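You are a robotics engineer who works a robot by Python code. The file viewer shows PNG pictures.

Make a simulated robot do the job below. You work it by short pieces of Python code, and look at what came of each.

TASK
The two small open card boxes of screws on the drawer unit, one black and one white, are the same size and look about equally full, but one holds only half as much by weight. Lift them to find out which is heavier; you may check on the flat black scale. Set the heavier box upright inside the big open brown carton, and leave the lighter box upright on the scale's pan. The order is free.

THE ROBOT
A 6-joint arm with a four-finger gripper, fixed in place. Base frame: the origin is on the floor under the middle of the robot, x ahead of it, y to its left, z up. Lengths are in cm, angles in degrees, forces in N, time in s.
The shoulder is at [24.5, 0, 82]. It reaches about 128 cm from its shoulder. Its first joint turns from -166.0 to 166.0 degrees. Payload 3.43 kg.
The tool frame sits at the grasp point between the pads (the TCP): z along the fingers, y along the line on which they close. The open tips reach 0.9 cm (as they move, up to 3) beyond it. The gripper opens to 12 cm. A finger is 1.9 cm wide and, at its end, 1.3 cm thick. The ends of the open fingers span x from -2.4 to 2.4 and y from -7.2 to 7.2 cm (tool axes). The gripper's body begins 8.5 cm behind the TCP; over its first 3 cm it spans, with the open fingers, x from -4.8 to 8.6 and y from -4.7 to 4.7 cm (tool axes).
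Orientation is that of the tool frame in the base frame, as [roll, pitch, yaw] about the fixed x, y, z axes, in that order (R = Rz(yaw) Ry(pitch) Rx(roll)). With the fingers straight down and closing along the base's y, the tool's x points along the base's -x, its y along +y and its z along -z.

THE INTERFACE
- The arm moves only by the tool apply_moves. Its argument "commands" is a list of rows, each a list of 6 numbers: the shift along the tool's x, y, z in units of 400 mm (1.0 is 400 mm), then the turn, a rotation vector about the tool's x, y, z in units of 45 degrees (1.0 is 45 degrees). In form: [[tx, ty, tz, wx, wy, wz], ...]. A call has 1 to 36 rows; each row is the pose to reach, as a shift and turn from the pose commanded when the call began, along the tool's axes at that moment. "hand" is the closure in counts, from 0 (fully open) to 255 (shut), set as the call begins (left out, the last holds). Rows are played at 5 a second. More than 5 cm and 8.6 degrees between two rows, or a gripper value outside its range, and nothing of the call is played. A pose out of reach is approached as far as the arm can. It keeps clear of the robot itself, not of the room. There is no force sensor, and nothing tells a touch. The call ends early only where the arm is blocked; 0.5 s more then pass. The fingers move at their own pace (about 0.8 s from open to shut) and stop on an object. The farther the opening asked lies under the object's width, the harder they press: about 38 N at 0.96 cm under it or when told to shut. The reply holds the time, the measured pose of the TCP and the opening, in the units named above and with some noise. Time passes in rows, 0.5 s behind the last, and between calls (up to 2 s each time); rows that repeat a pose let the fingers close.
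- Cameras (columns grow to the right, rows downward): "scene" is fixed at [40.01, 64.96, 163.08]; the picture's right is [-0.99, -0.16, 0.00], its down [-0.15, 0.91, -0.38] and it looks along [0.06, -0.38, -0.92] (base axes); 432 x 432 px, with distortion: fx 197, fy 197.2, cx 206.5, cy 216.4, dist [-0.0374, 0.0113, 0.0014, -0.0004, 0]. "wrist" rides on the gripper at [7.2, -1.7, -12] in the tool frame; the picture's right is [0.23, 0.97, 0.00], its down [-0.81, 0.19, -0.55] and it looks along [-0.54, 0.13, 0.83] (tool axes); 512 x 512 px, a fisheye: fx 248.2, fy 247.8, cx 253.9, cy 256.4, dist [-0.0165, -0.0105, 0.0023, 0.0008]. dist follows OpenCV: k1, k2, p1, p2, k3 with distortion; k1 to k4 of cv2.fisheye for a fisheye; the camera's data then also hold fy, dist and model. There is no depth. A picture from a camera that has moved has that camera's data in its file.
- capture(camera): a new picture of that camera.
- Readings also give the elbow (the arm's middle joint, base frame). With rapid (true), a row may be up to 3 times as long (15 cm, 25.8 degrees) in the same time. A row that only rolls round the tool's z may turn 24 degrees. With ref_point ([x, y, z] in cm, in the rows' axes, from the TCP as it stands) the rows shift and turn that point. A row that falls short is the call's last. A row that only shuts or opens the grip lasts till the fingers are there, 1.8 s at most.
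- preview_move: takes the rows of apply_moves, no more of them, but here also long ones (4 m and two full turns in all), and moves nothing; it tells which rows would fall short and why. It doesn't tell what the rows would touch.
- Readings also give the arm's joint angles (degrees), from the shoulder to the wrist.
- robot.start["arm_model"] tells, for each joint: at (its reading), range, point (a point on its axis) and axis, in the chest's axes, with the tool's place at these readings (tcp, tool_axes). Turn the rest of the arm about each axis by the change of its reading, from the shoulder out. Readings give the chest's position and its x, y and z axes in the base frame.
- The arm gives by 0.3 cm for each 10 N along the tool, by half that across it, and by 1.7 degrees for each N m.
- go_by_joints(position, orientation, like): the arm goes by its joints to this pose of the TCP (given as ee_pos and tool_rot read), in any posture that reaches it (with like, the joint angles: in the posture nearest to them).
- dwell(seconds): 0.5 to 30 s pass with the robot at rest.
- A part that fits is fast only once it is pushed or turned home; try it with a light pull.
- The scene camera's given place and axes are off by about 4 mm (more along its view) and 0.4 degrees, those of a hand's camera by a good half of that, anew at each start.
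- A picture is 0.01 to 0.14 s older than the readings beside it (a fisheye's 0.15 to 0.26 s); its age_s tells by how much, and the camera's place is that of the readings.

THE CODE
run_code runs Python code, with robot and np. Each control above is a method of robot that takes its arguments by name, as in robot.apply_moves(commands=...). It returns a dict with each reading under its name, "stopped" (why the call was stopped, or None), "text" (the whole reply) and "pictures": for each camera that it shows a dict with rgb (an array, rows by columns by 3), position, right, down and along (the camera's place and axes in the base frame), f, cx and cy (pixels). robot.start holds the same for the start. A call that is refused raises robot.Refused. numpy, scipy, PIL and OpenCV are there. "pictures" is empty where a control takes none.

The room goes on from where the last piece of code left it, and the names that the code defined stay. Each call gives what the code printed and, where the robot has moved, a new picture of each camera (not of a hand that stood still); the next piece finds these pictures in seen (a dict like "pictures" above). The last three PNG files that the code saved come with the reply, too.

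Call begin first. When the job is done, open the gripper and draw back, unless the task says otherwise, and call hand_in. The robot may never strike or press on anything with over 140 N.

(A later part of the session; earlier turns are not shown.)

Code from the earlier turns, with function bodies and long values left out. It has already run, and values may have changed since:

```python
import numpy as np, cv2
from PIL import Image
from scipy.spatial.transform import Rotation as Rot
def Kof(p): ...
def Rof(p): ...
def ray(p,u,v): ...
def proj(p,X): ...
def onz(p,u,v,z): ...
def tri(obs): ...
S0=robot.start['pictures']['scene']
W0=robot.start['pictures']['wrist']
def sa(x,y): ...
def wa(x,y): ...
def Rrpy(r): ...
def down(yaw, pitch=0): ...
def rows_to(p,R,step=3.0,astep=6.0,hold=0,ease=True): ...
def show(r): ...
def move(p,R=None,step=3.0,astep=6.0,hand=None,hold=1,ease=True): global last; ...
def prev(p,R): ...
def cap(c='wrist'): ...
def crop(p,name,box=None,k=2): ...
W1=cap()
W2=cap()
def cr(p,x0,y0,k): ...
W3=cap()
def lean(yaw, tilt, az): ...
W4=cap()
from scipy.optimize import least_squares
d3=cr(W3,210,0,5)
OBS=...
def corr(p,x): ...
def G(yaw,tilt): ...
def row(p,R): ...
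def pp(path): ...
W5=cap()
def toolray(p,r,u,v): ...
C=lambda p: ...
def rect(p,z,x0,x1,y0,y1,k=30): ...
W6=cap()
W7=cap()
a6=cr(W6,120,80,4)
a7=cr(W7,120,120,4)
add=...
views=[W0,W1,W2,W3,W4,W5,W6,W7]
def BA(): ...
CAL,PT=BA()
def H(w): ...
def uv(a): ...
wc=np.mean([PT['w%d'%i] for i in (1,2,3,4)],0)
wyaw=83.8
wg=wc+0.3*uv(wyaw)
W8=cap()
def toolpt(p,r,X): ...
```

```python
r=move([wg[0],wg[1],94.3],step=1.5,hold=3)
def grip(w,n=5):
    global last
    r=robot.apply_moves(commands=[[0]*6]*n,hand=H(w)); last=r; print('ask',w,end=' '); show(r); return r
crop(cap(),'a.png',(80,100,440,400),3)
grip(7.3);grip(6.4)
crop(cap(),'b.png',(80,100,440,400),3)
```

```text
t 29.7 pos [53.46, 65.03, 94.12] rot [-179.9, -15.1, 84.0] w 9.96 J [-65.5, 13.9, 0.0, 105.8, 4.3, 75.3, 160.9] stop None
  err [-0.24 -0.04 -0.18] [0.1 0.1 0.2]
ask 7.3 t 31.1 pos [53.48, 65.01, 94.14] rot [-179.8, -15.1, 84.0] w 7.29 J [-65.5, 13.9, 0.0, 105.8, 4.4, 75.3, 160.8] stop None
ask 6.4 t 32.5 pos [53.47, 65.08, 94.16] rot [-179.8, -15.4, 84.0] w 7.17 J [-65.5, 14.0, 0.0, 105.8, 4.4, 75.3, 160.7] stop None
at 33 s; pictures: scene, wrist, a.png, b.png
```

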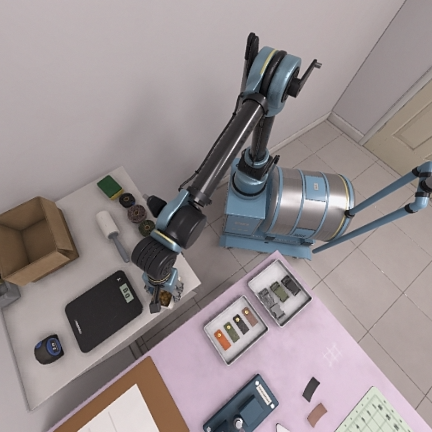

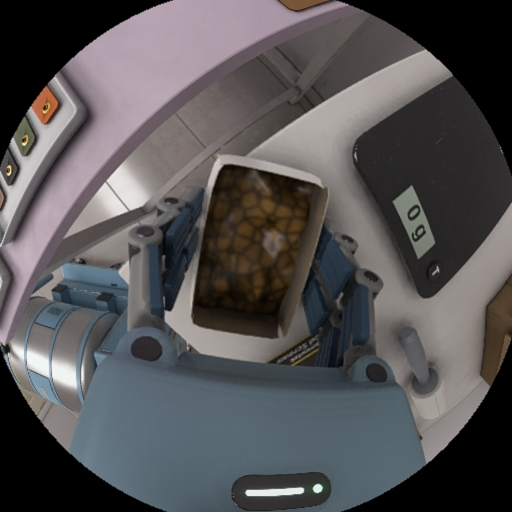

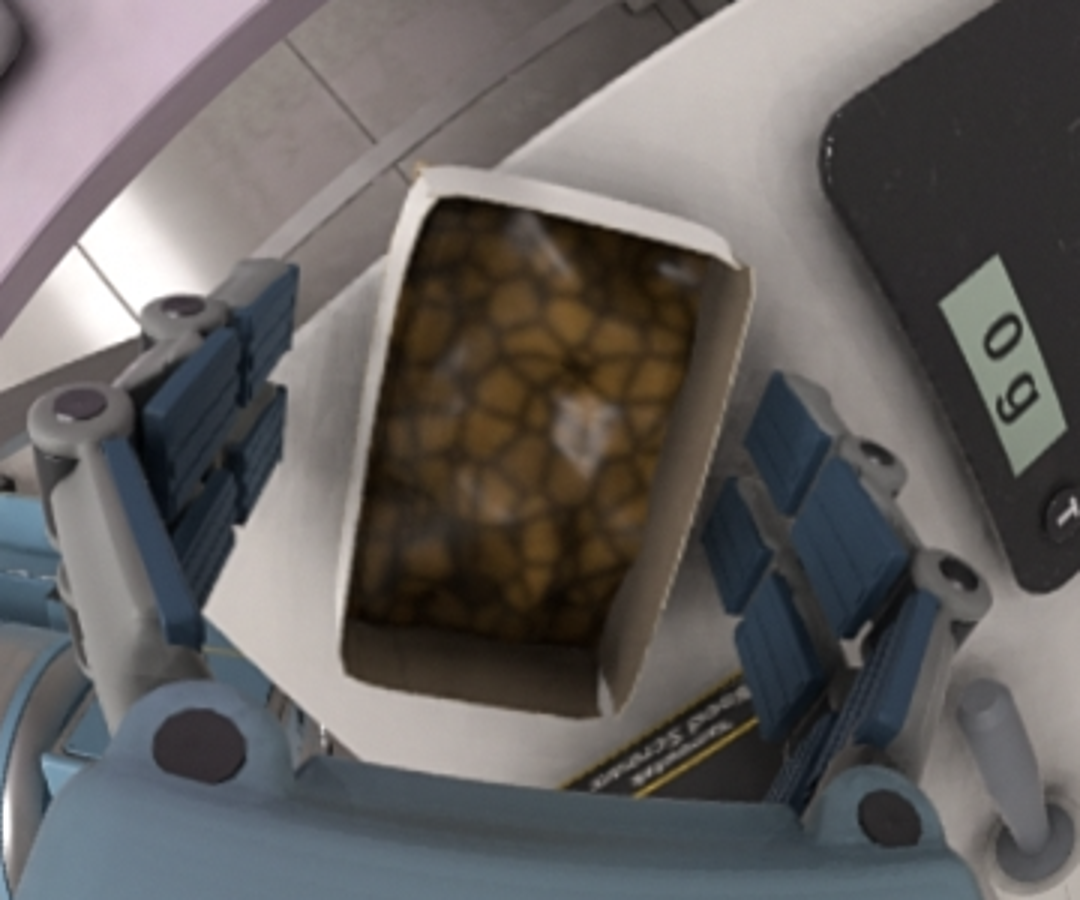

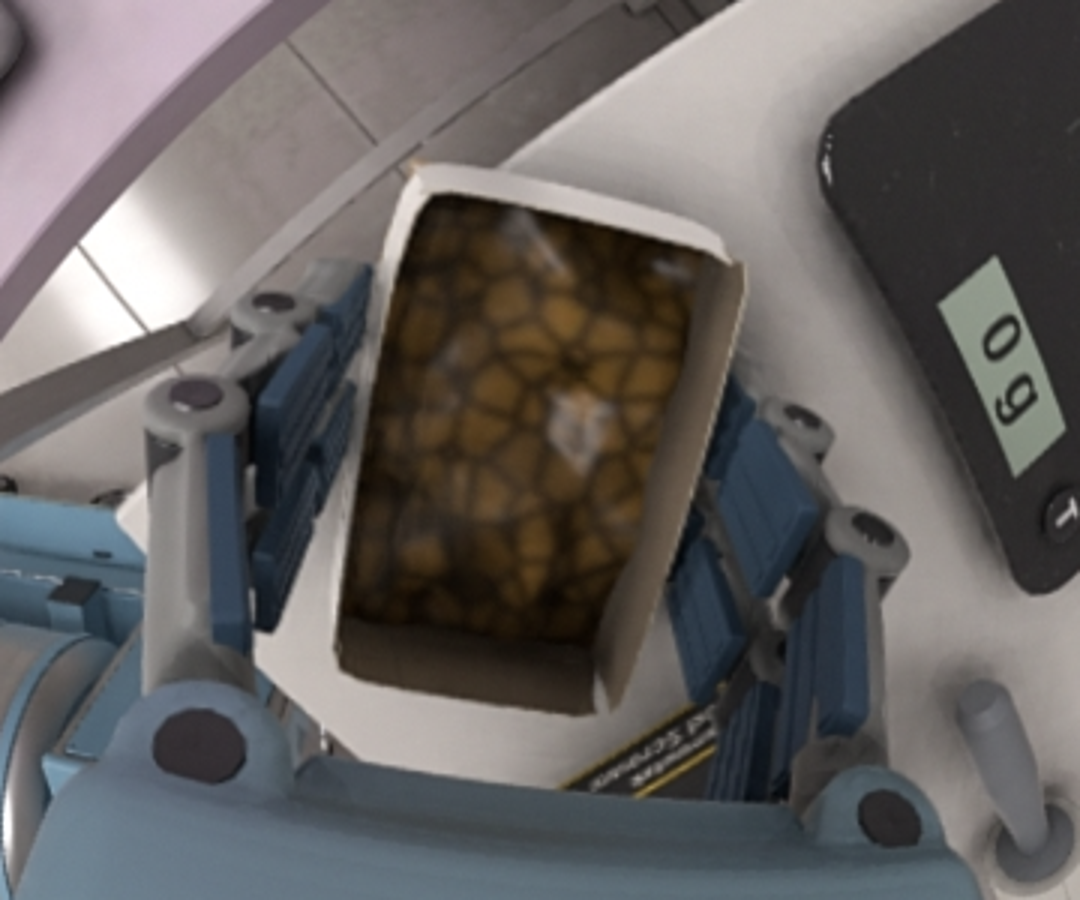

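```python
Wg=cap()
r=move([wg[0],wg[1],96.5],step=0.8,hold=2)
r=move([wg[0],wg[1],101],step=1.5,hold=3)
Wl=cap();crop(Wl,'a.png',(80,100,440,400),3)
```

```text
t 34.0 pos [53.67, 65.08, 96.25] rot [-179.8, -15.3, 83.8] w 7.17 J [-65.4, 13.3, 0.0, 103.0, 4.4, 75.3, 160.7] stop None
  err [-0.03  0.01 -0.25] [0.3 0.2 0.1]
t 35.7 pos [53.47, 64.95, 100.91] rot [-179.8, -15.3, 83.8] w 7.17 J [-65.5, 12.3, 0.0, 97.3, 4.4, 75.3, 160.9] stop None
  err [-0.23 -0.12 -0.09] [0.3 0.2 0.1]
at 36 s; pictures: scene, wrist, a.png
```

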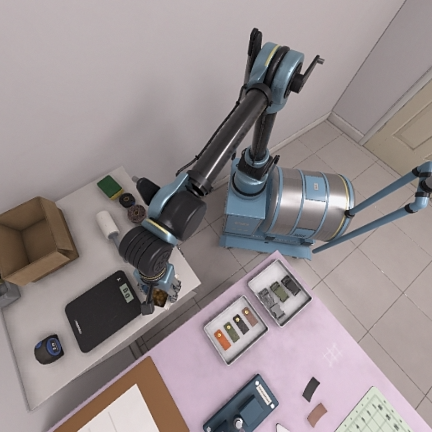

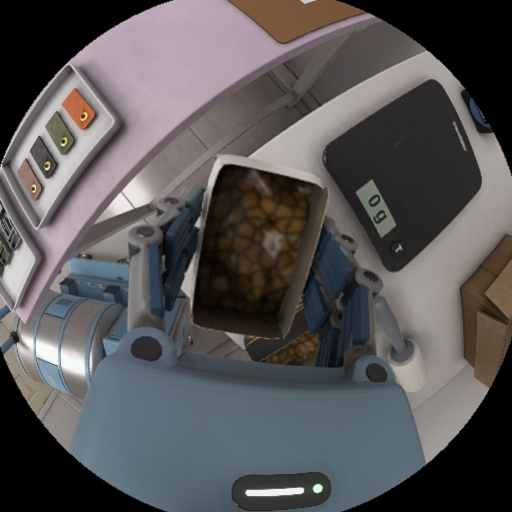

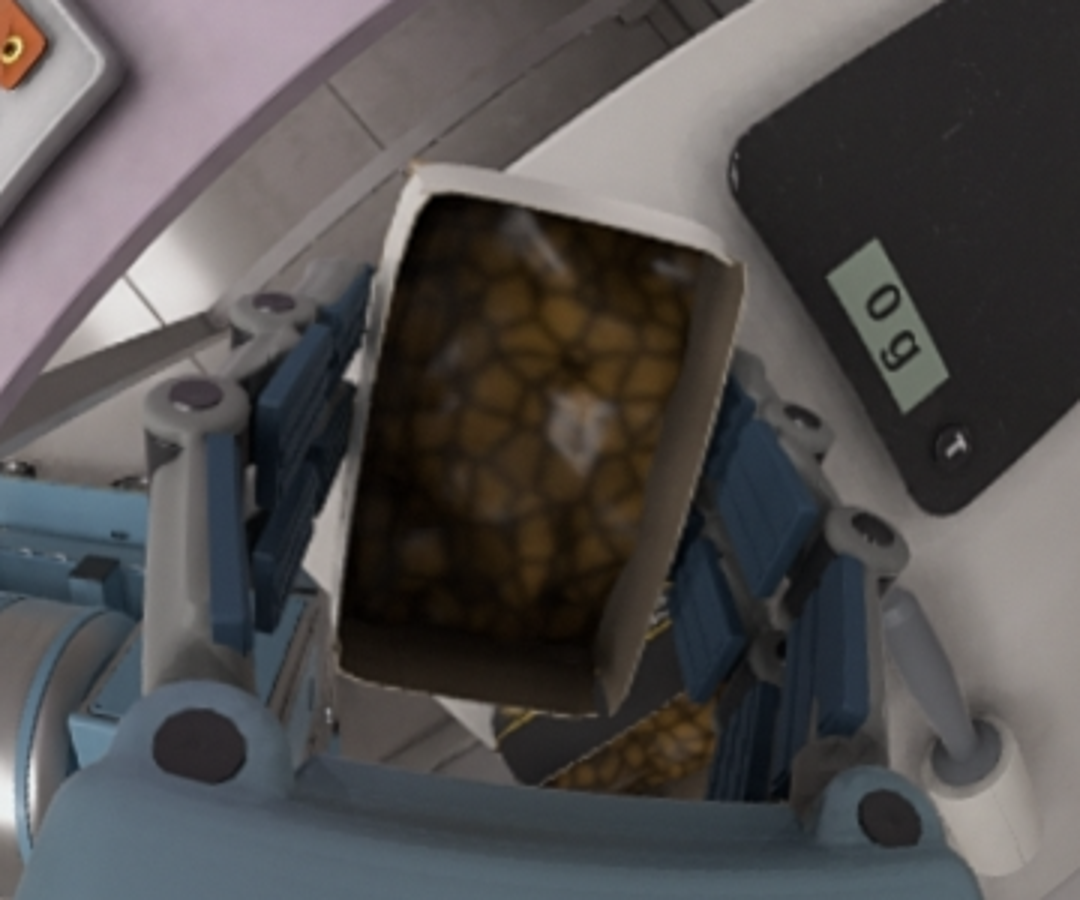

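```python
for x,y in [(463,510),(510,458),(830,335),(880,365),(1058,845),(1035,882),(750,1024),(702,990)]:
    p,u,v=d3(x,y); print(onz(C(p),u,v,91.9).round(1),end=' ')
SP=np.array([73.9,75.0])
print(pp([([*SP,101],G(134,15)),([*SP,95.5],G(134,15))]))
def movey(p,yaw,tilt=15,step=2.0,hold=3,hand=None,astep=5):
    return move(p,G(yaw,tilt),step=step,astep=astep,hold=hold,hand=hand)
r=movey([*SP,101],134,step=2.0)
r=movey([*SP,97.2],134,step=1.2)
crop(cap(),'a.png');crop(cap('scene'),'b.png',(40,240,190,370),6)
```

```text
[71.4 61.2 91.9] [69.2 62.2 91.9] [60.3 71.3 91.9] [60.5 73.3 91.9] [74.1 86.8 91.9] [75.9 86.4 91.9] [85.3 76.7 91.9] [84.6 74.3 91.9] every row is in reach
t 40.0 pos [73.79, 74.84, 100.77] rot [179.8, -15.0, 133.9] w 7.17 J [-53.5, 42.4, 0.0, 81.4, 14.1, 86.8, 99.2] stop None
  err [-0.11 -0.16 -0.23] [ 0.1 -0.1 -0.2]
t 41.7 pos [73.73, 74.83, 96.87] rot [179.8, -15.0, 133.9] w 7.17 J [-53.5, 41.7, 0.0, 87.0, 14.1, 86.8, 99.2] stop None
  err [-0.17 -0.17 -0.33] [ 0.1 -0.1 -0.2]
at 42 s; pictures: scene, wrist, a.png, b.png
```

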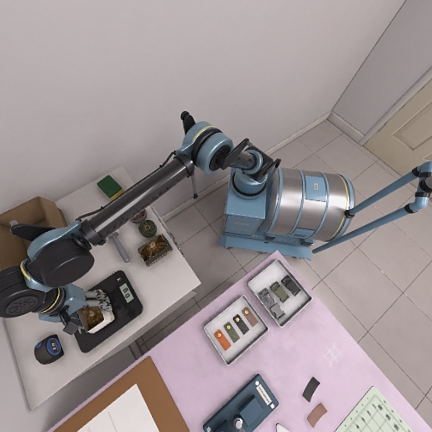

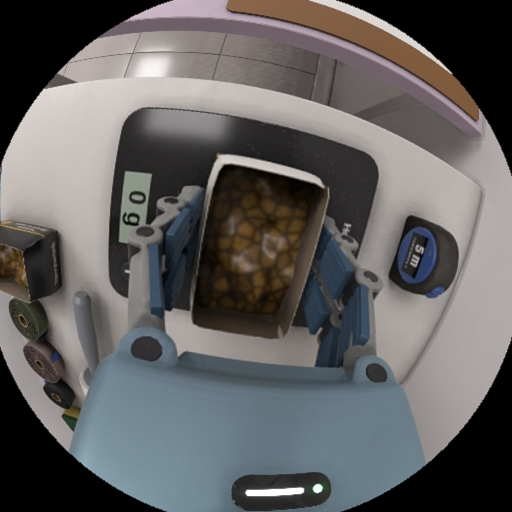

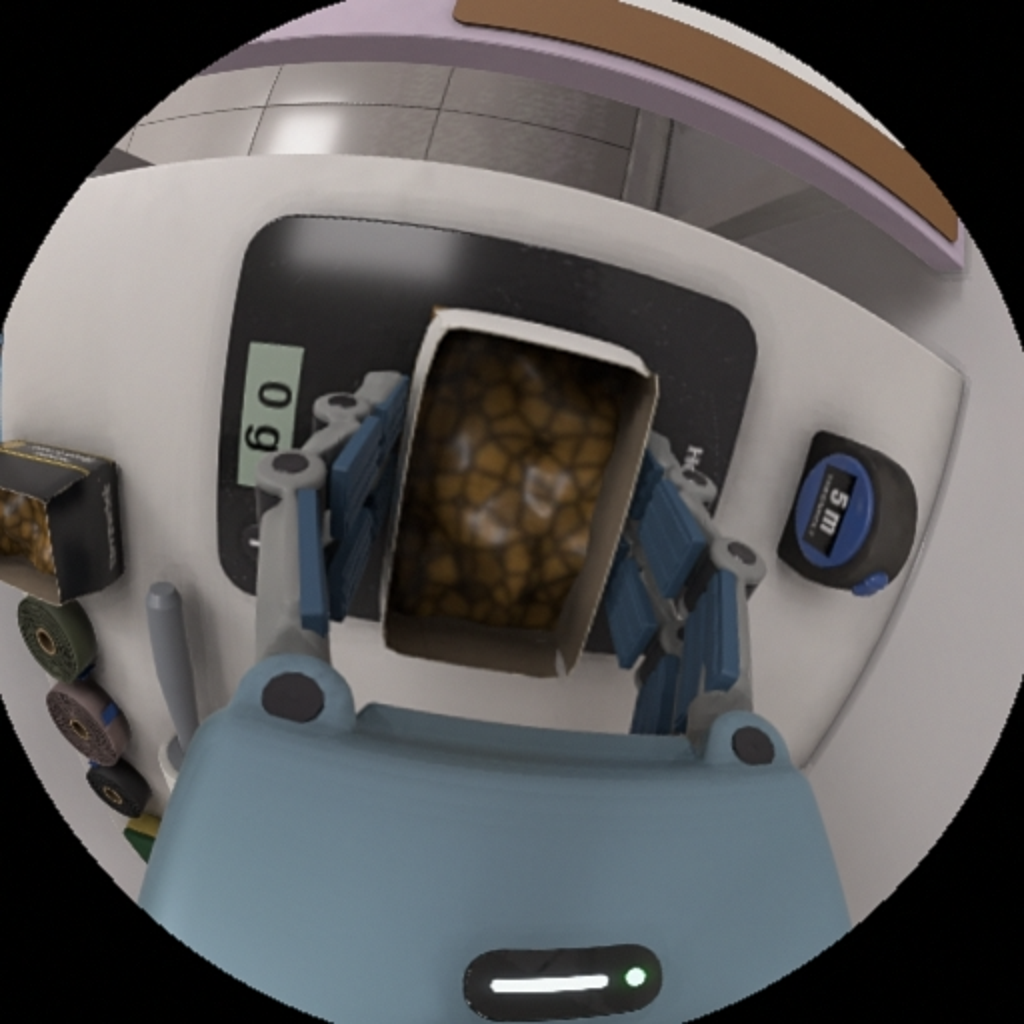

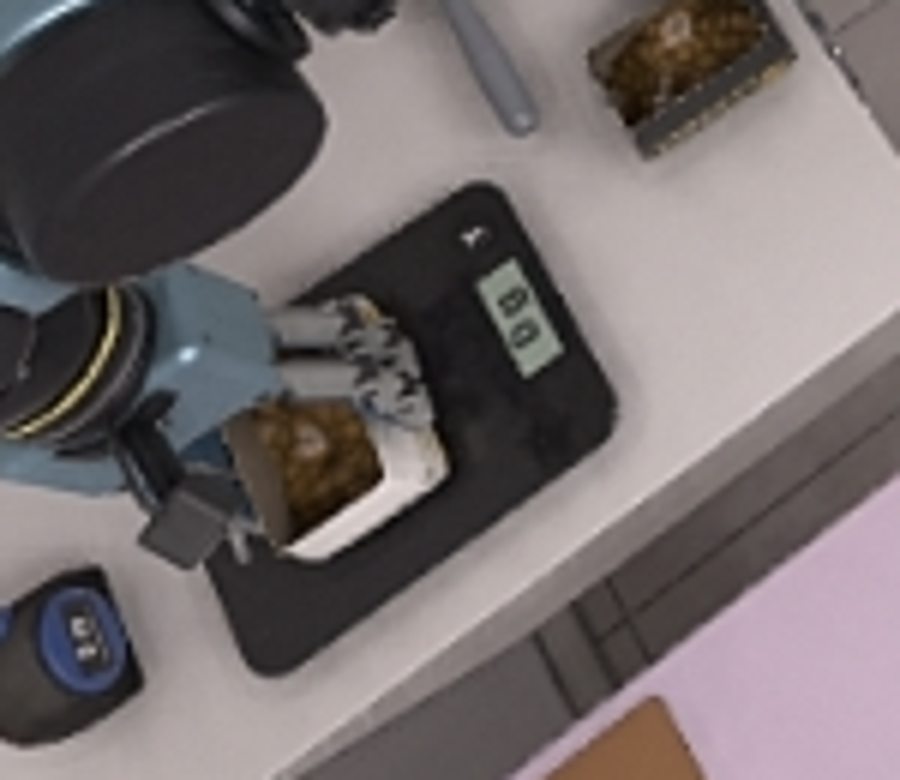

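```python
def disp(p,k=40):
    o=PT['d3'];  ex=PT['d4']-PT['d3']; ey=PT['d2']-PT['d3']; L=np.linalg.norm(ex); Wd=np.linalg.norm(ey); ex=ex/L; ey=ey/Wd
    a,b=np.meshgrid(np.arange(-.5,L+.5,1/k),np.arange(-.5,Wd+.5,1/k))
    X=o+a[...,None]*ex+b[...,None]*ey
    q=proj(C(p),X.reshape(-1,3)).reshape(*a.shape,2).astype(np.float32)
    return cv2.remap(p['rgb'],q[...,0],q[...,1],cv2.INTER_CUBIC)
def dark(im):
    g=im[35:-35,35:95].astype(float).mean(2); return float((g<0.6*np.percentile(g,90)).mean())
ims=[disp(cap())];print(dark(ims[0]))
for z in (96.7,96.4,96.15):
    r=move([*SP,z],step=1,hold=3); ims.append(disp(cap())); print(dark(ims[-1]))
    if dark(ims[-1])>dark(ims[0])+0.06: break
Image.fromarray(np.vstack(ims)).save('a.png')
```

```text
0.05721393034825871
t 42.6 pos [73.66, 74.87, 96.62] rot [179.8, -15.0, 133.9] w 7.17 J [-53.5, 41.7, 0.0, 87.6, 14.1, 86.8, 99.2] stop None
  err [-0.24 -0.13 -0.08] [ 0.1 -0.1 -0.2]
0.10074626865671642
t 43.5 pos [73.8, 74.92, 96.18] rot [179.8, -15.0, 133.9] w 7.17 J [-53.6, 41.8, 0.0, 87.9, 14.1, 86.8, 99.2] stop None
  err [-0.1  -0.08 -0.22] [ 0.1 -0.1 -0.2]
0.1263681592039801
at 44 s; pictures: scene, wrist, a.png
```

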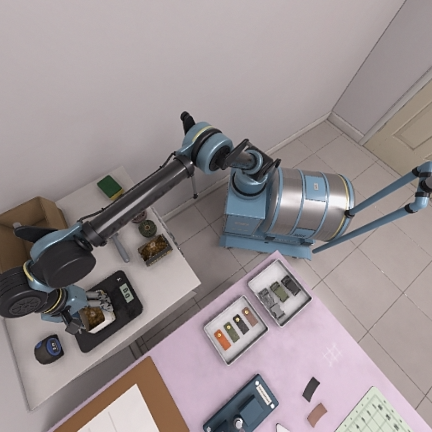

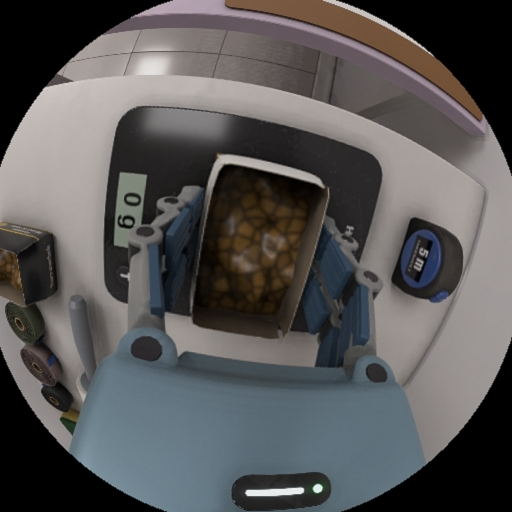

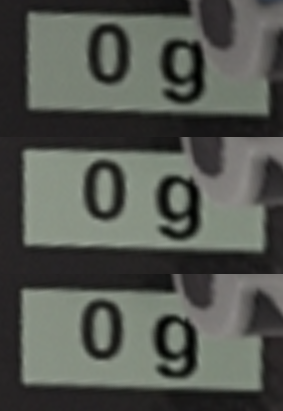

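```python
r=move([*SP,96.1],step=1,hold=4); Image.fromarray(disp(cap())).save('a.png')
```

```text
t 44.6 pos [73.83, 74.91, 96.1] rot [-179.9, -15.2, 133.9] w 7.17 J [-53.4, 42.1, 0.0, 88.0, 14.5, 87.1, 99.1] stop None
  err [-0.07 -0.09  0.  ] [ 0.1  0.2 -0.1]
at 45 s; pictures: scene, wrist, a.png
```

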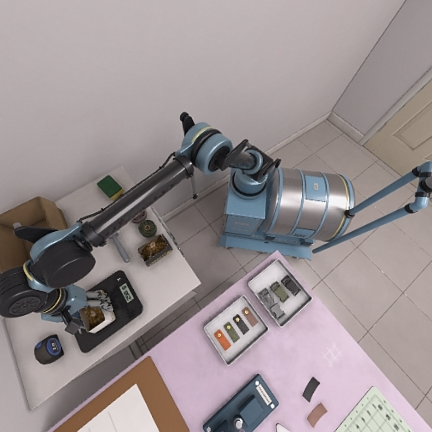

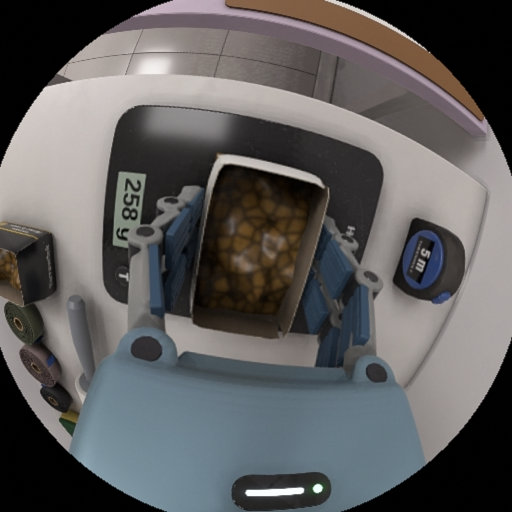

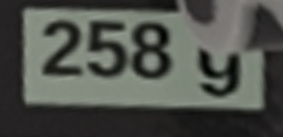

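```python
grip(9.8,6)
r=move([*SP,101.5],step=1.5,hold=3)
robot.dwell(seconds=1.5)
Ww=cap();Image.fromarray(disp(Ww)).save('a.png');crop(Ww,'b.png',(80,100,440,400),3)
```

```text
ask 9.8 t 46.2 pos [73.78, 74.9, 95.96] rot [-179.8, -15.2, 133.9] w 9.76 J [-53.4, 42.1, 0.0, 88.2, 14.5, 87.1, 99.0] stop None
t 48.1 pos [73.68, 74.86, 101.27] rot [-179.8, -15.2, 133.9] w 9.76 J [-53.4, 42.8, 0.0, 80.6, 14.5, 87.1, 99.1] stop None
  err [-0.22 -0.14 -0.23] [ 0.   0.3 -0. ]
at 50 s; pictures: scene, wrist, a.png, b.png
```

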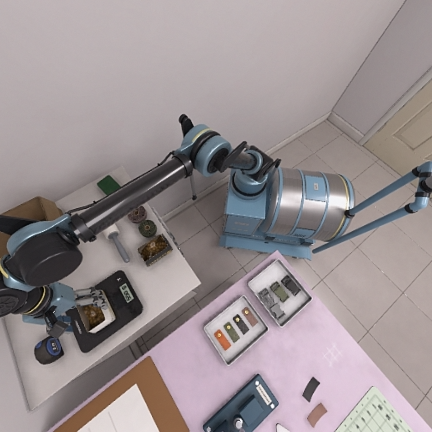

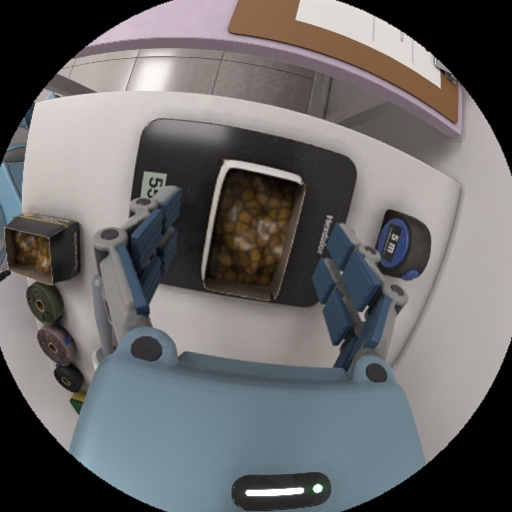

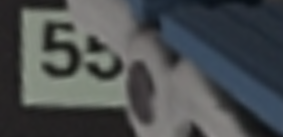

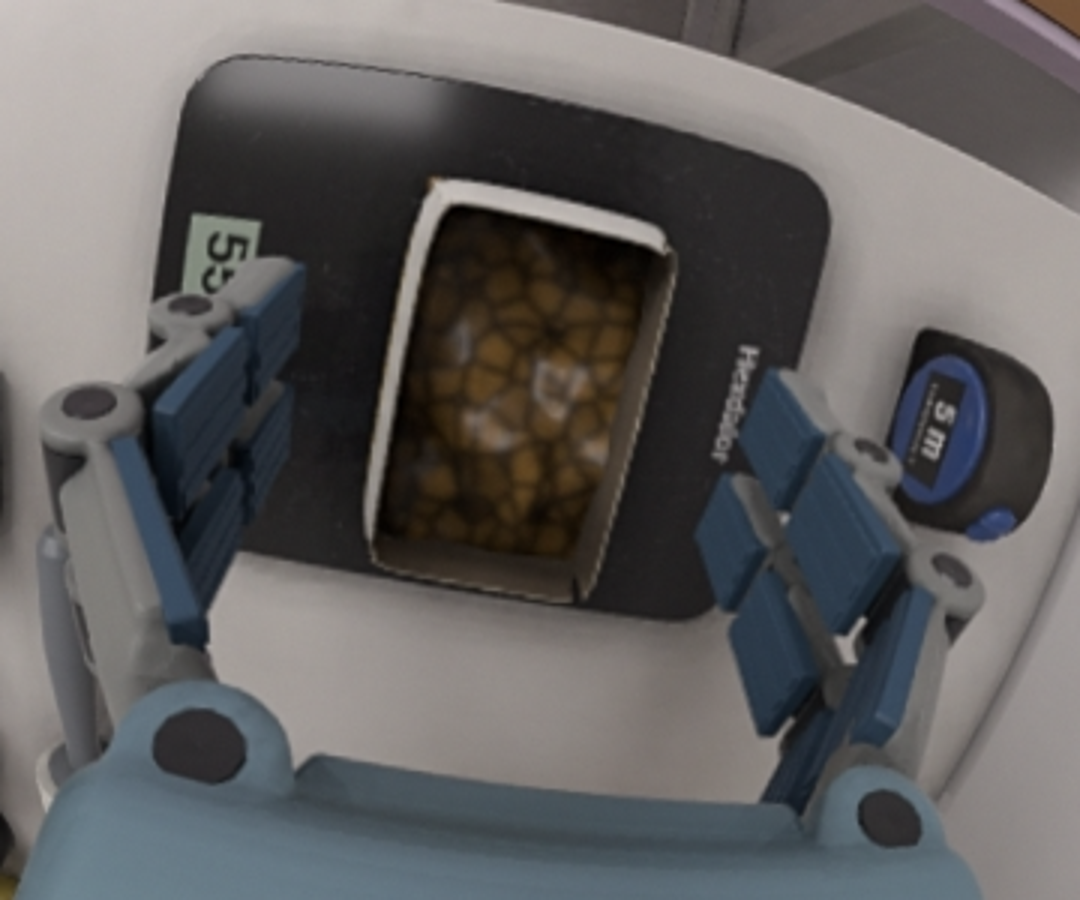

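```python
r=move([70,71,103],step=2,hold=3)
Ww2=cap();Image.fromarray(disp(Ww2)).save('a.png')
```

```text
t 51.3 pos [69.72, 70.87, 102.95] rot [-179.8, -15.2, 133.9] w 9.76 J [-54.0, 34.0, 0.0, 84.7, 14.5, 87.0, 99.7] stop None
  err [-0.28 -0.13 -0.05] [ 0.   0.3 -0. ]
at 51 s; pictures: scene, wrist, a.png
```

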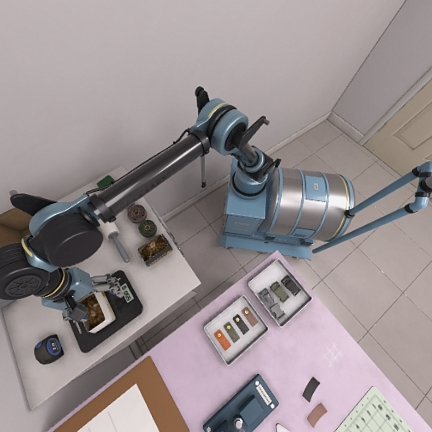

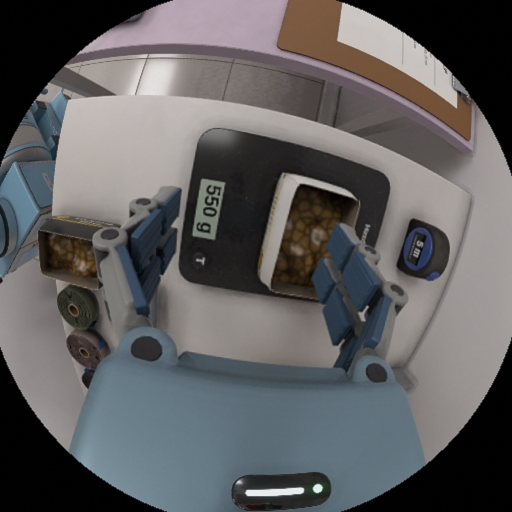

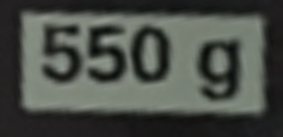

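```python
r=move([*SP,101.5],step=2,hold=2)
r=move([*SP,96.2],step=1.5,hold=3)
crop(cap(),'a.png',(80,100,440,400),2)
grip(7.5,3);r=grip(6.4)
assert 6.9<r['gripper_width']<7.4
r=move([*SP,98],step=0.8,hold=1)
r=move([*SP,101],step=1.5,hold=1)
r=movey([wg[0],wg[1],101],wyaw,step=2.0)
crop(cap(),'b.png',(80,100,440,400),3)
```

```text
t 52.8 pos [73.82, 74.96, 101.41] rot [179.8, -15.0, 134.0] w 9.76 J [-53.5, 42.9, 0.0, 80.3, 14.2, 87.0, 99.1] stop None
  err [-0.08 -0.04 -0.09] [ 0.1 -0.1 -0.1]
t 54.7 pos [73.82, 74.95, 95.98] rot [179.8, -15.0, 134.0] w 9.76 J [-53.5, 42.1, 0.0, 88.0, 14.2, 87.0, 99.1] stop None
  err [-0.08 -0.05 -0.22] [ 0.1 -0.1 -0.1]
ask 7.5 t 55.9 pos [73.83, 74.93, 95.97] rot [179.8, -15.1, 134.0] w 7.47 J [-53.5, 42.1, 0.0, 88.0, 14.3, 87.0, 99.1] stop None
ask 6.4 t 57.3 pos [73.83, 75.0, 95.98] rot [179.8, -15.1, 134.0] w 7.2 J [-53.5, 42.2, 0.0, 87.9, 14.3, 87.0, 99.1] stop None
t 58.4 pos [73.79, 74.83, 97.72] rot [179.8, -15.1, 134.0] w 7.23 J [-53.5, 42.1, 0.0, 85.6, 14.3, 87.0, 99.0] stop None
  err [-0.11 -0.17 -0.28] [ 0.2 -0.1 -0.1]
t 59.6 pos [73.74, 74.93, 100.79] rot [179.9, -15.1, 134.0] w 7.2 J [-53.5, 42.7, 0.0, 81.1, 14.3, 87.0, 99.1] stop None
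  err [-0.16 -0.07 -0.21] [ 0.1 -0.  -0. ]
t 63.9 pos [53.6, 64.88, 100.87] rot [-179.9, -15.3, 83.7] w 7.2 J [-65.4, 12.2, 0.0, 97.3, 4.3, 75.3, 161.1] stop None
  err [-0.1  -0.19 -0.13] [ 0.3  0.1 -0.1]
at 64 s; pictures: scene, wrist, a.png, b.png
```

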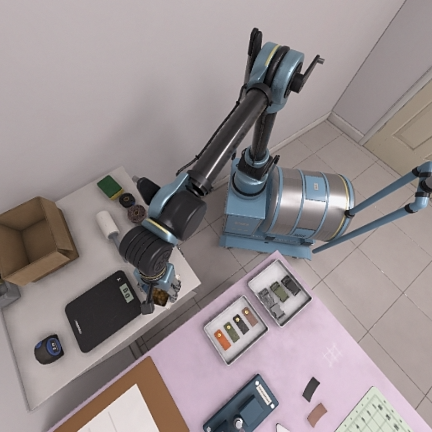

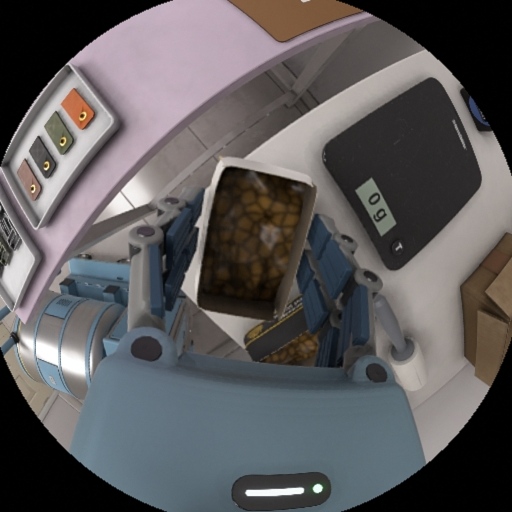

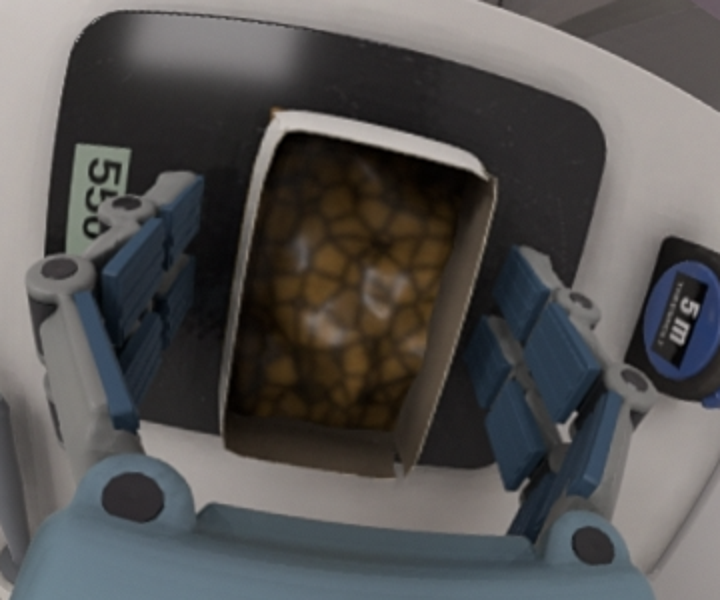

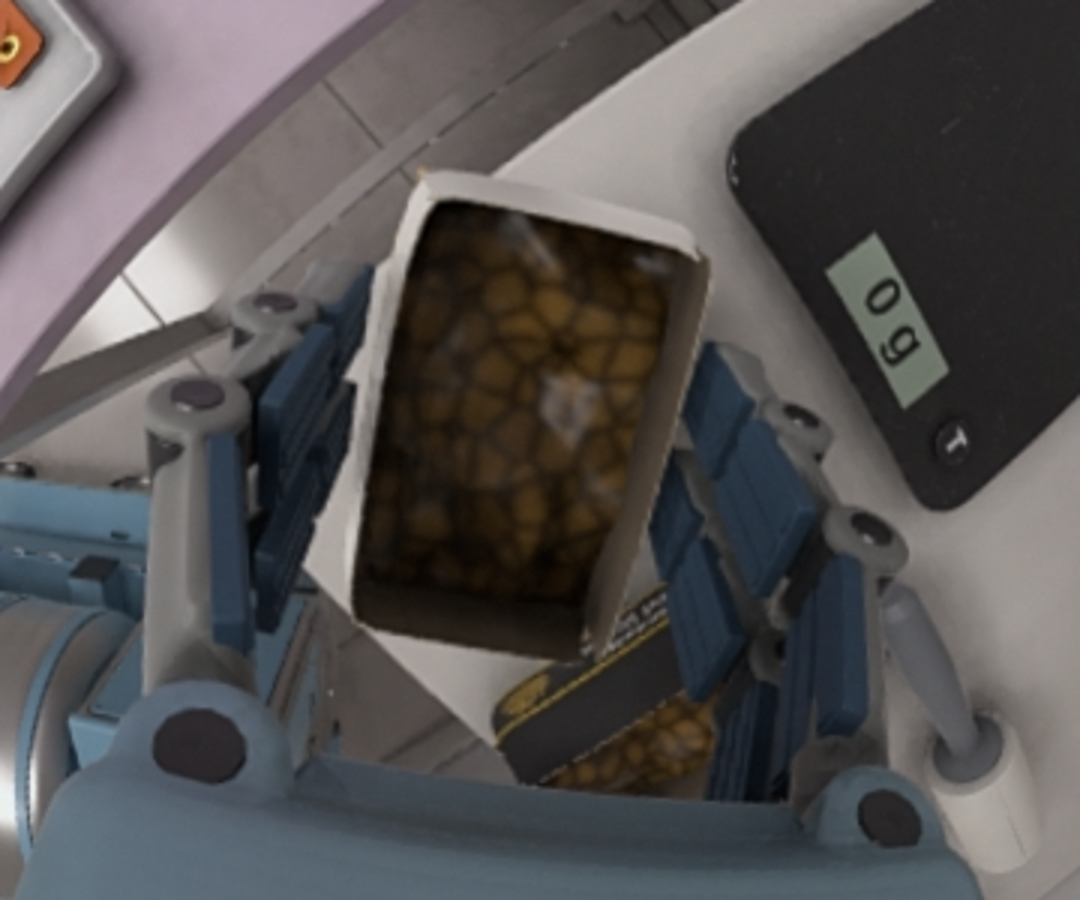

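```python
def boxfit(p,r,px,model,k=3,o=(80,100)):
    q=C(p); M=np.array(model); c=M.mean(0); M=M-c
    obs=np.array([[o[0]+(x+.5)/k-.5,o[1]+(y+.5)/k-.5] for x,y in px])
    x0=np.r_[0,0,0,np.array(r['ee_pos'])+[0,0,1]]
    f=lambda x:np.r_[(proj(q,Rot.from_rotvec(x[:3],degrees=True).apply(M)+x[3:])-obs).ravel(),x[:2]*0.05]
    s=least_squares(f,x0); print('rot',s.x[:3].round(1),'rim centre',s.x[3:].round(2),'rel TCP',(s.x[3:]-r['ee_pos']).round(2),'res',np.abs(s.fun).max().round(1)); return s.x
WM=[PT['w%d'%i] for i in (1,2,3,4)]
boxfit(Wl,{'ee_pos':[53.47,64.95,100.91]},[(338,668),(428,192),(745,265),(608,714)],WM)
boxfit(seen['wrist'],last,[(354,617),(435,200),(708,258),(590,660)],WM)
crop(seen['wrist'],'a.png',(150,130,370,350),5);crop(Wl,'b.png',(150,130,370,350),5)
```

```text
rot [ 0.3 -1.9  0. ] rim centre [ 53.5   64.7  102.17] rel TCP [ 0.03 -0.25  1.26] res 1.2
rot [ 0.1 -2.2 -0.1] rim centre [53.63 64.57 99.82] rel TCP [ 0.03 -0.31 -1.05] res 1.1
at 64 s; pictures: a.png, b.png
```

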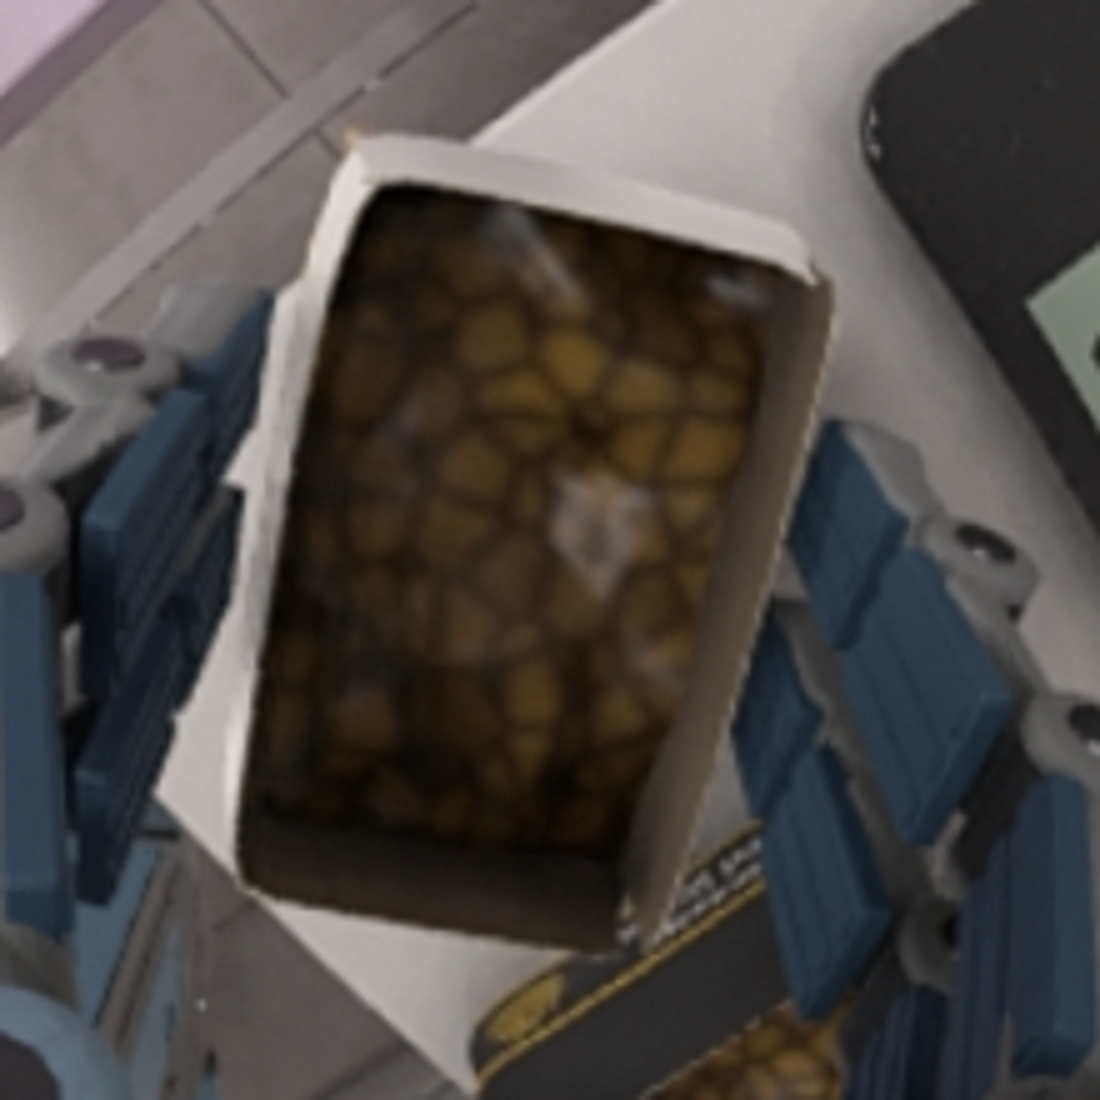

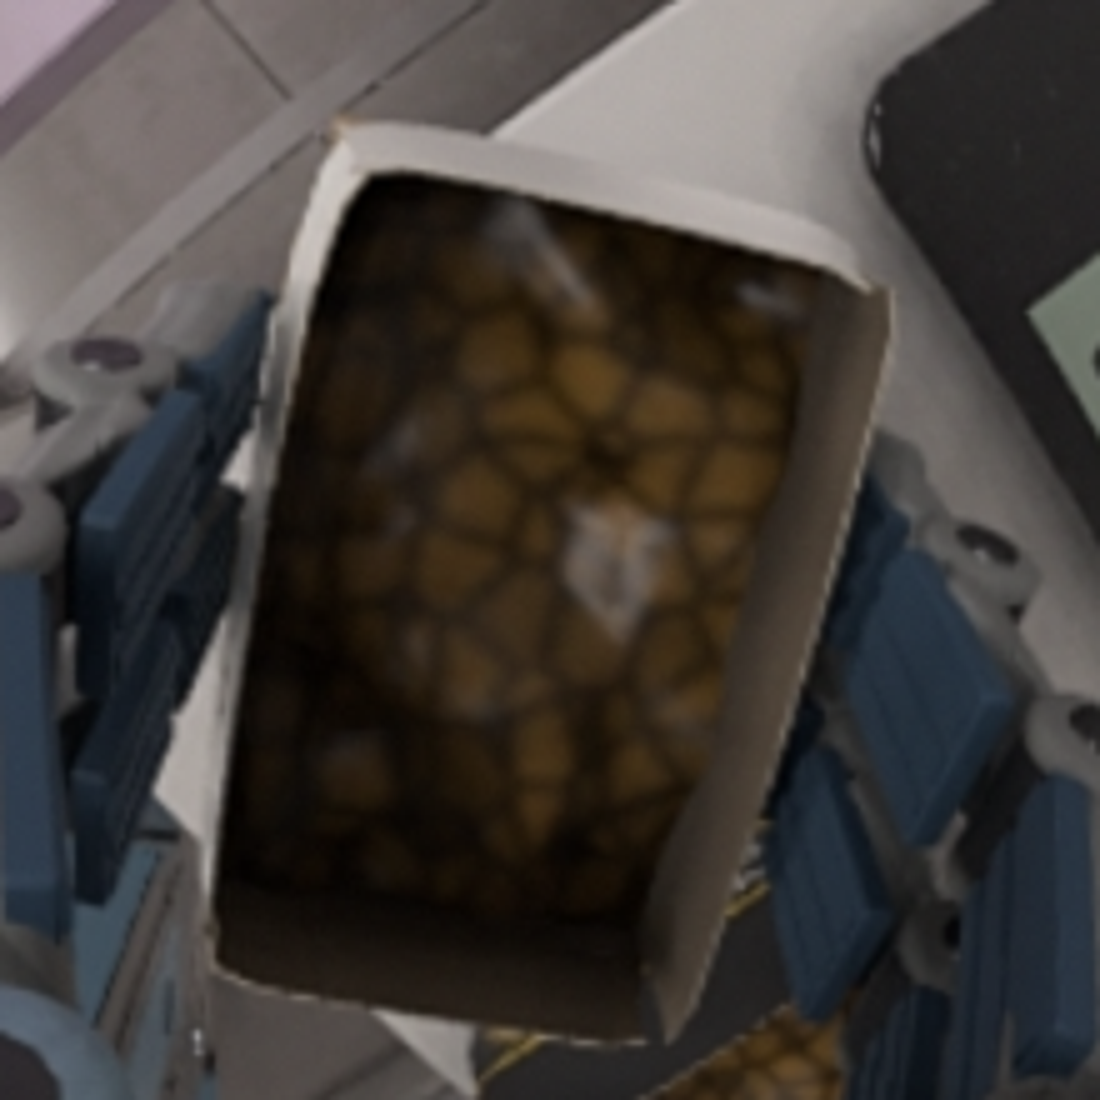

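```python
r=move([wg[0],wg[1],96.65],step=1.5,hold=2,hand=H(5.6))
Wx=cap();crop(Wx,'a.png',(80,100,440,400),3)
```

```text
t 65.4 pos [53.68, 64.92, 96.46] rot [-179.8, -15.3, 83.7] w 7.2 J [-65.3, 13.3, 0.0, 102.8, 4.4, 75.3, 160.9] stop None
  err [-0.02 -0.15 -0.19] [ 0.3  0.2 -0. ]
at 65 s; pictures: scene, wrist, a.png
```

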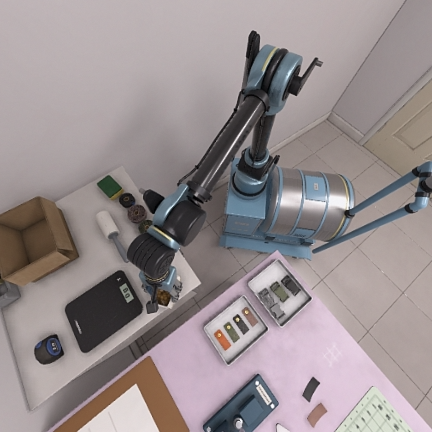

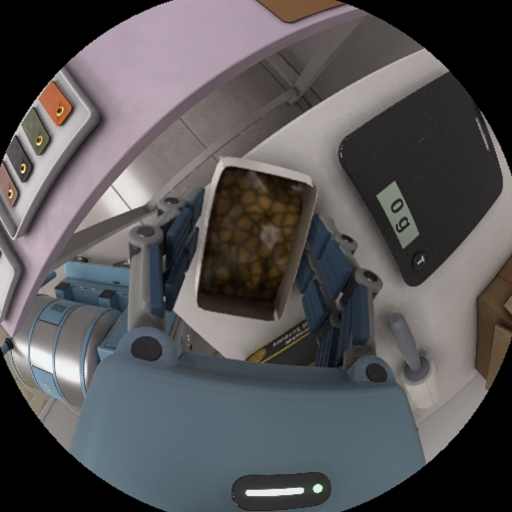

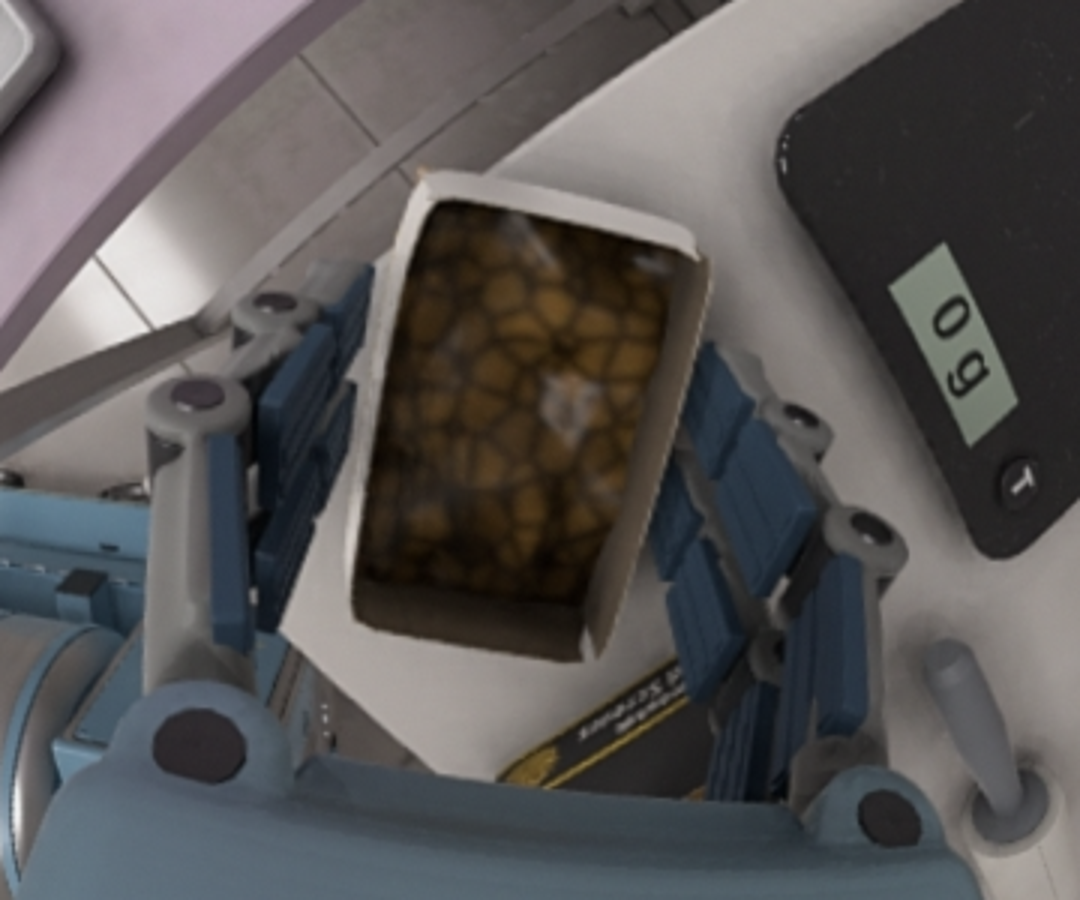

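```python
r=move([wg[0],wg[1],96.5],step=1,hold=3)
grip(9.8,5)
r=move([wg[0],wg[1],104],step=2,hold=3)
Wy=cap();crop(Wy,'a.png',(80,100,440,400),3)
print((proj(C(Wy),np.array(WM))-[80,100]+.5)*3)
KM=[PT['k%d'%i] for i in (1,2,3,4)]
kc=np.mean(KM,0); d=(PT['k2']-PT['k1'])+(PT['k3']-PT['k4']); kyaw=np.degrees(np.arctan2(d[1],d[0])); print(kc,kyaw)
n=uv(kyaw+90)
for nm in ('k1','k2','k3','k4','kb1','kb2','kflap1','kflap2','spool','wf4'): print(nm,round((PT[nm]-kc)@uv(kyaw),2),round((PT[nm]-kc)@n,2),PT[nm][2].round(2))
```

```text
t 66.3 pos [53.65, 64.95, 96.31] rot [-179.8, -15.3, 83.7] w 7.2 J [-65.4, 13.3, 0.0, 103.1, 4.3, 75.3, 161.0] stop None
  err [-0.05 -0.12 -0.19] [ 0.3  0.2 -0. ]
ask 9.8 t 67.7 pos [53.67, 64.93, 96.33] rot [-179.8, -15.3, 83.7] w 9.86 J [-65.3, 13.3, 0.0, 103.0, 4.4, 75.4, 160.9] stop None
t 69.6 pos [53.4, 64.8, 103.84] rot [-179.8, -15.3, 83.7] w 9.86 J [-65.5, 11.9, 0.0, 93.6, 4.4, 75.3, 161.1] stop None
  err [-0.3  -0.27 -0.16] [ 0.3  0.2 -0. ]
[[397.55188708 498.98917982]
 [458.01342136 202.18932972]
 [641.33513282 244.01671665]
 [567.29982575 530.28157143]]
[60.84820392 52.3134868  95.27418641] 44.915724057440386
k1 -4.59 2.67 95.32
k2 4.58 2.59 95.21
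k3 4.58 -2.59 95.3
k4 -4.58 -2.67 95.27
kb1 -5.44 3.36 90.82
kb2 5.31 3.45 90.8
kflap1 -5.49 3.25 92.63
kflap2 5.12 3.54 92.8
spool -1.83 -8.92 92.45
wf4 1.77 7.91 91.12
at 70 s; pictures: scene, wrist, a.png
```

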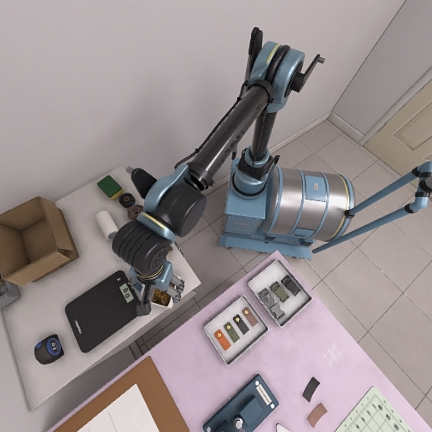

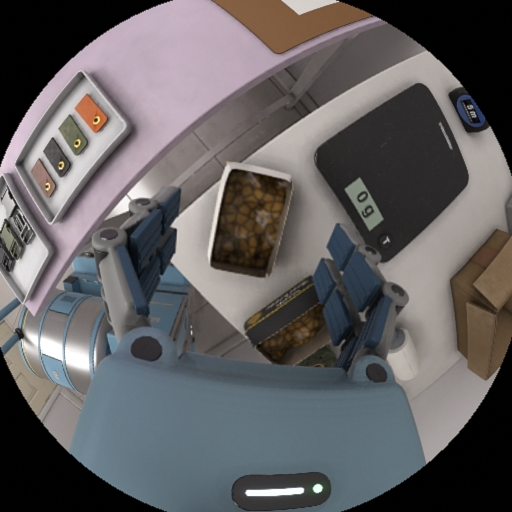

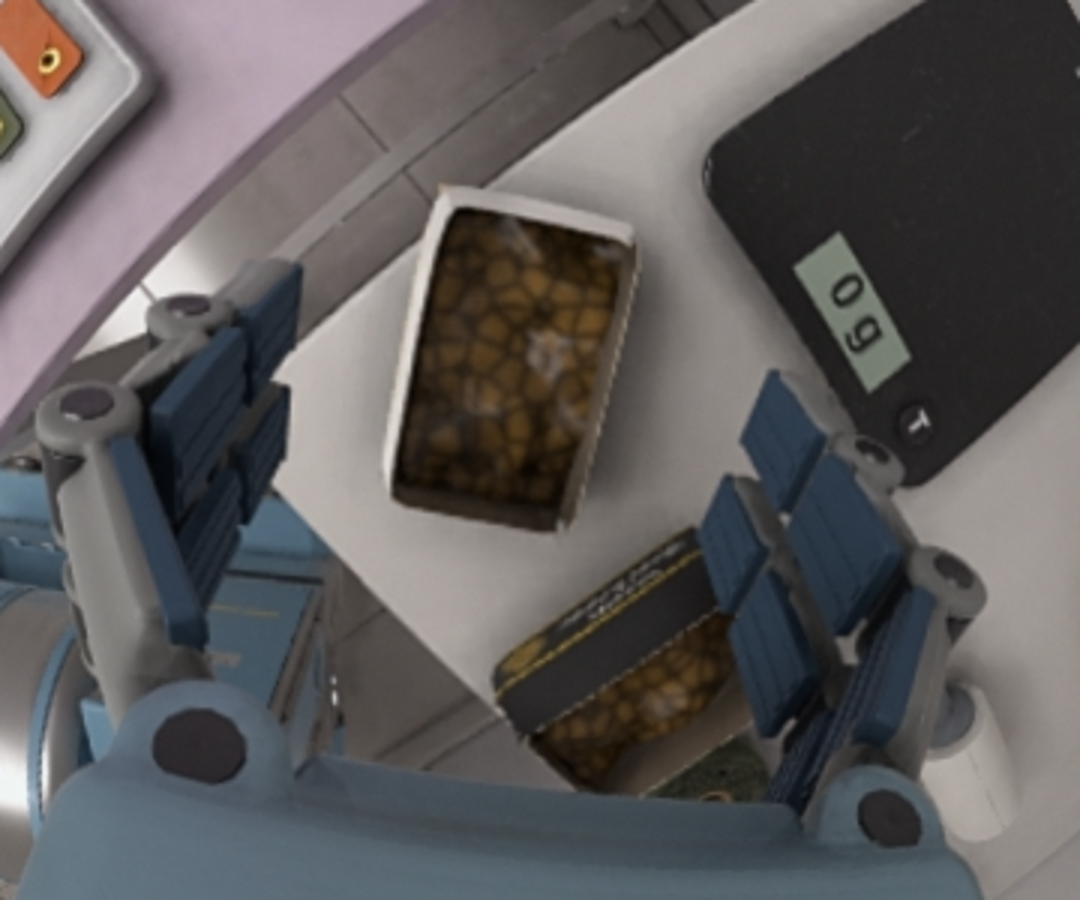

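```python
kyaw=224.9
kg=kc+0.4*uv(kyaw)
print(pp([([57,58,106],G(155,15)),([kg[0],kg[1],104],G(kyaw,15)),([kg[0],kg[1],94],G(kyaw,15))]))
r=movey([57,58,106],155,astep=7,hold=0)
r=movey([kg[0],kg[1],104],kyaw,astep=7,hold=1,hand=H(8.7))
r=move([kg[0],kg[1],99.5],step=1.5,hold=3)
Wk=cap();crop(Wk,'a.png',(80,100,440,400),3)
print((proj(C(Wk),np.array(KM))-[80,100]+.5)*3)
```

```text
every row is in reach
t 73.2 pos [56.85, 57.9, 105.99] rot [179.9, -15.3, 154.9] w 9.86 J [-56.6, 13.9, 0.0, 90.2, 14.6, 91.7, 81.8] stop None
  err [-0.15 -0.1  -0.01] [ 0.2  0.2 -0.1]
t 76.7 pos [60.45, 51.79, 103.8] rot [-179.9, -14.8, -135.1] w 8.7 J [-55.5, 16.5, 0.0, 92.1, 2.1, 104.1, 10.9] stop None
  err [-0.11 -0.24 -0.2 ] [ 0.1 -0.2  0. ]
t 78.4 pos [60.48, 51.89, 99.33] rot [-179.9, -14.8, -135.1] w 8.7 J [-55.5, 17.0, 0.0, 97.8, 2.1, 104.1, 11.0] stop None
  err [-0.08 -0.14 -0.17] [ 0.1 -0.2  0. ]
[[650.24729774 266.58099967]
 [555.83803967 599.97320698]
 [367.09664971 566.74696028]
 [430.49456682 216.38706097]]
at 78 s; pictures: scene, wrist, a.png
```

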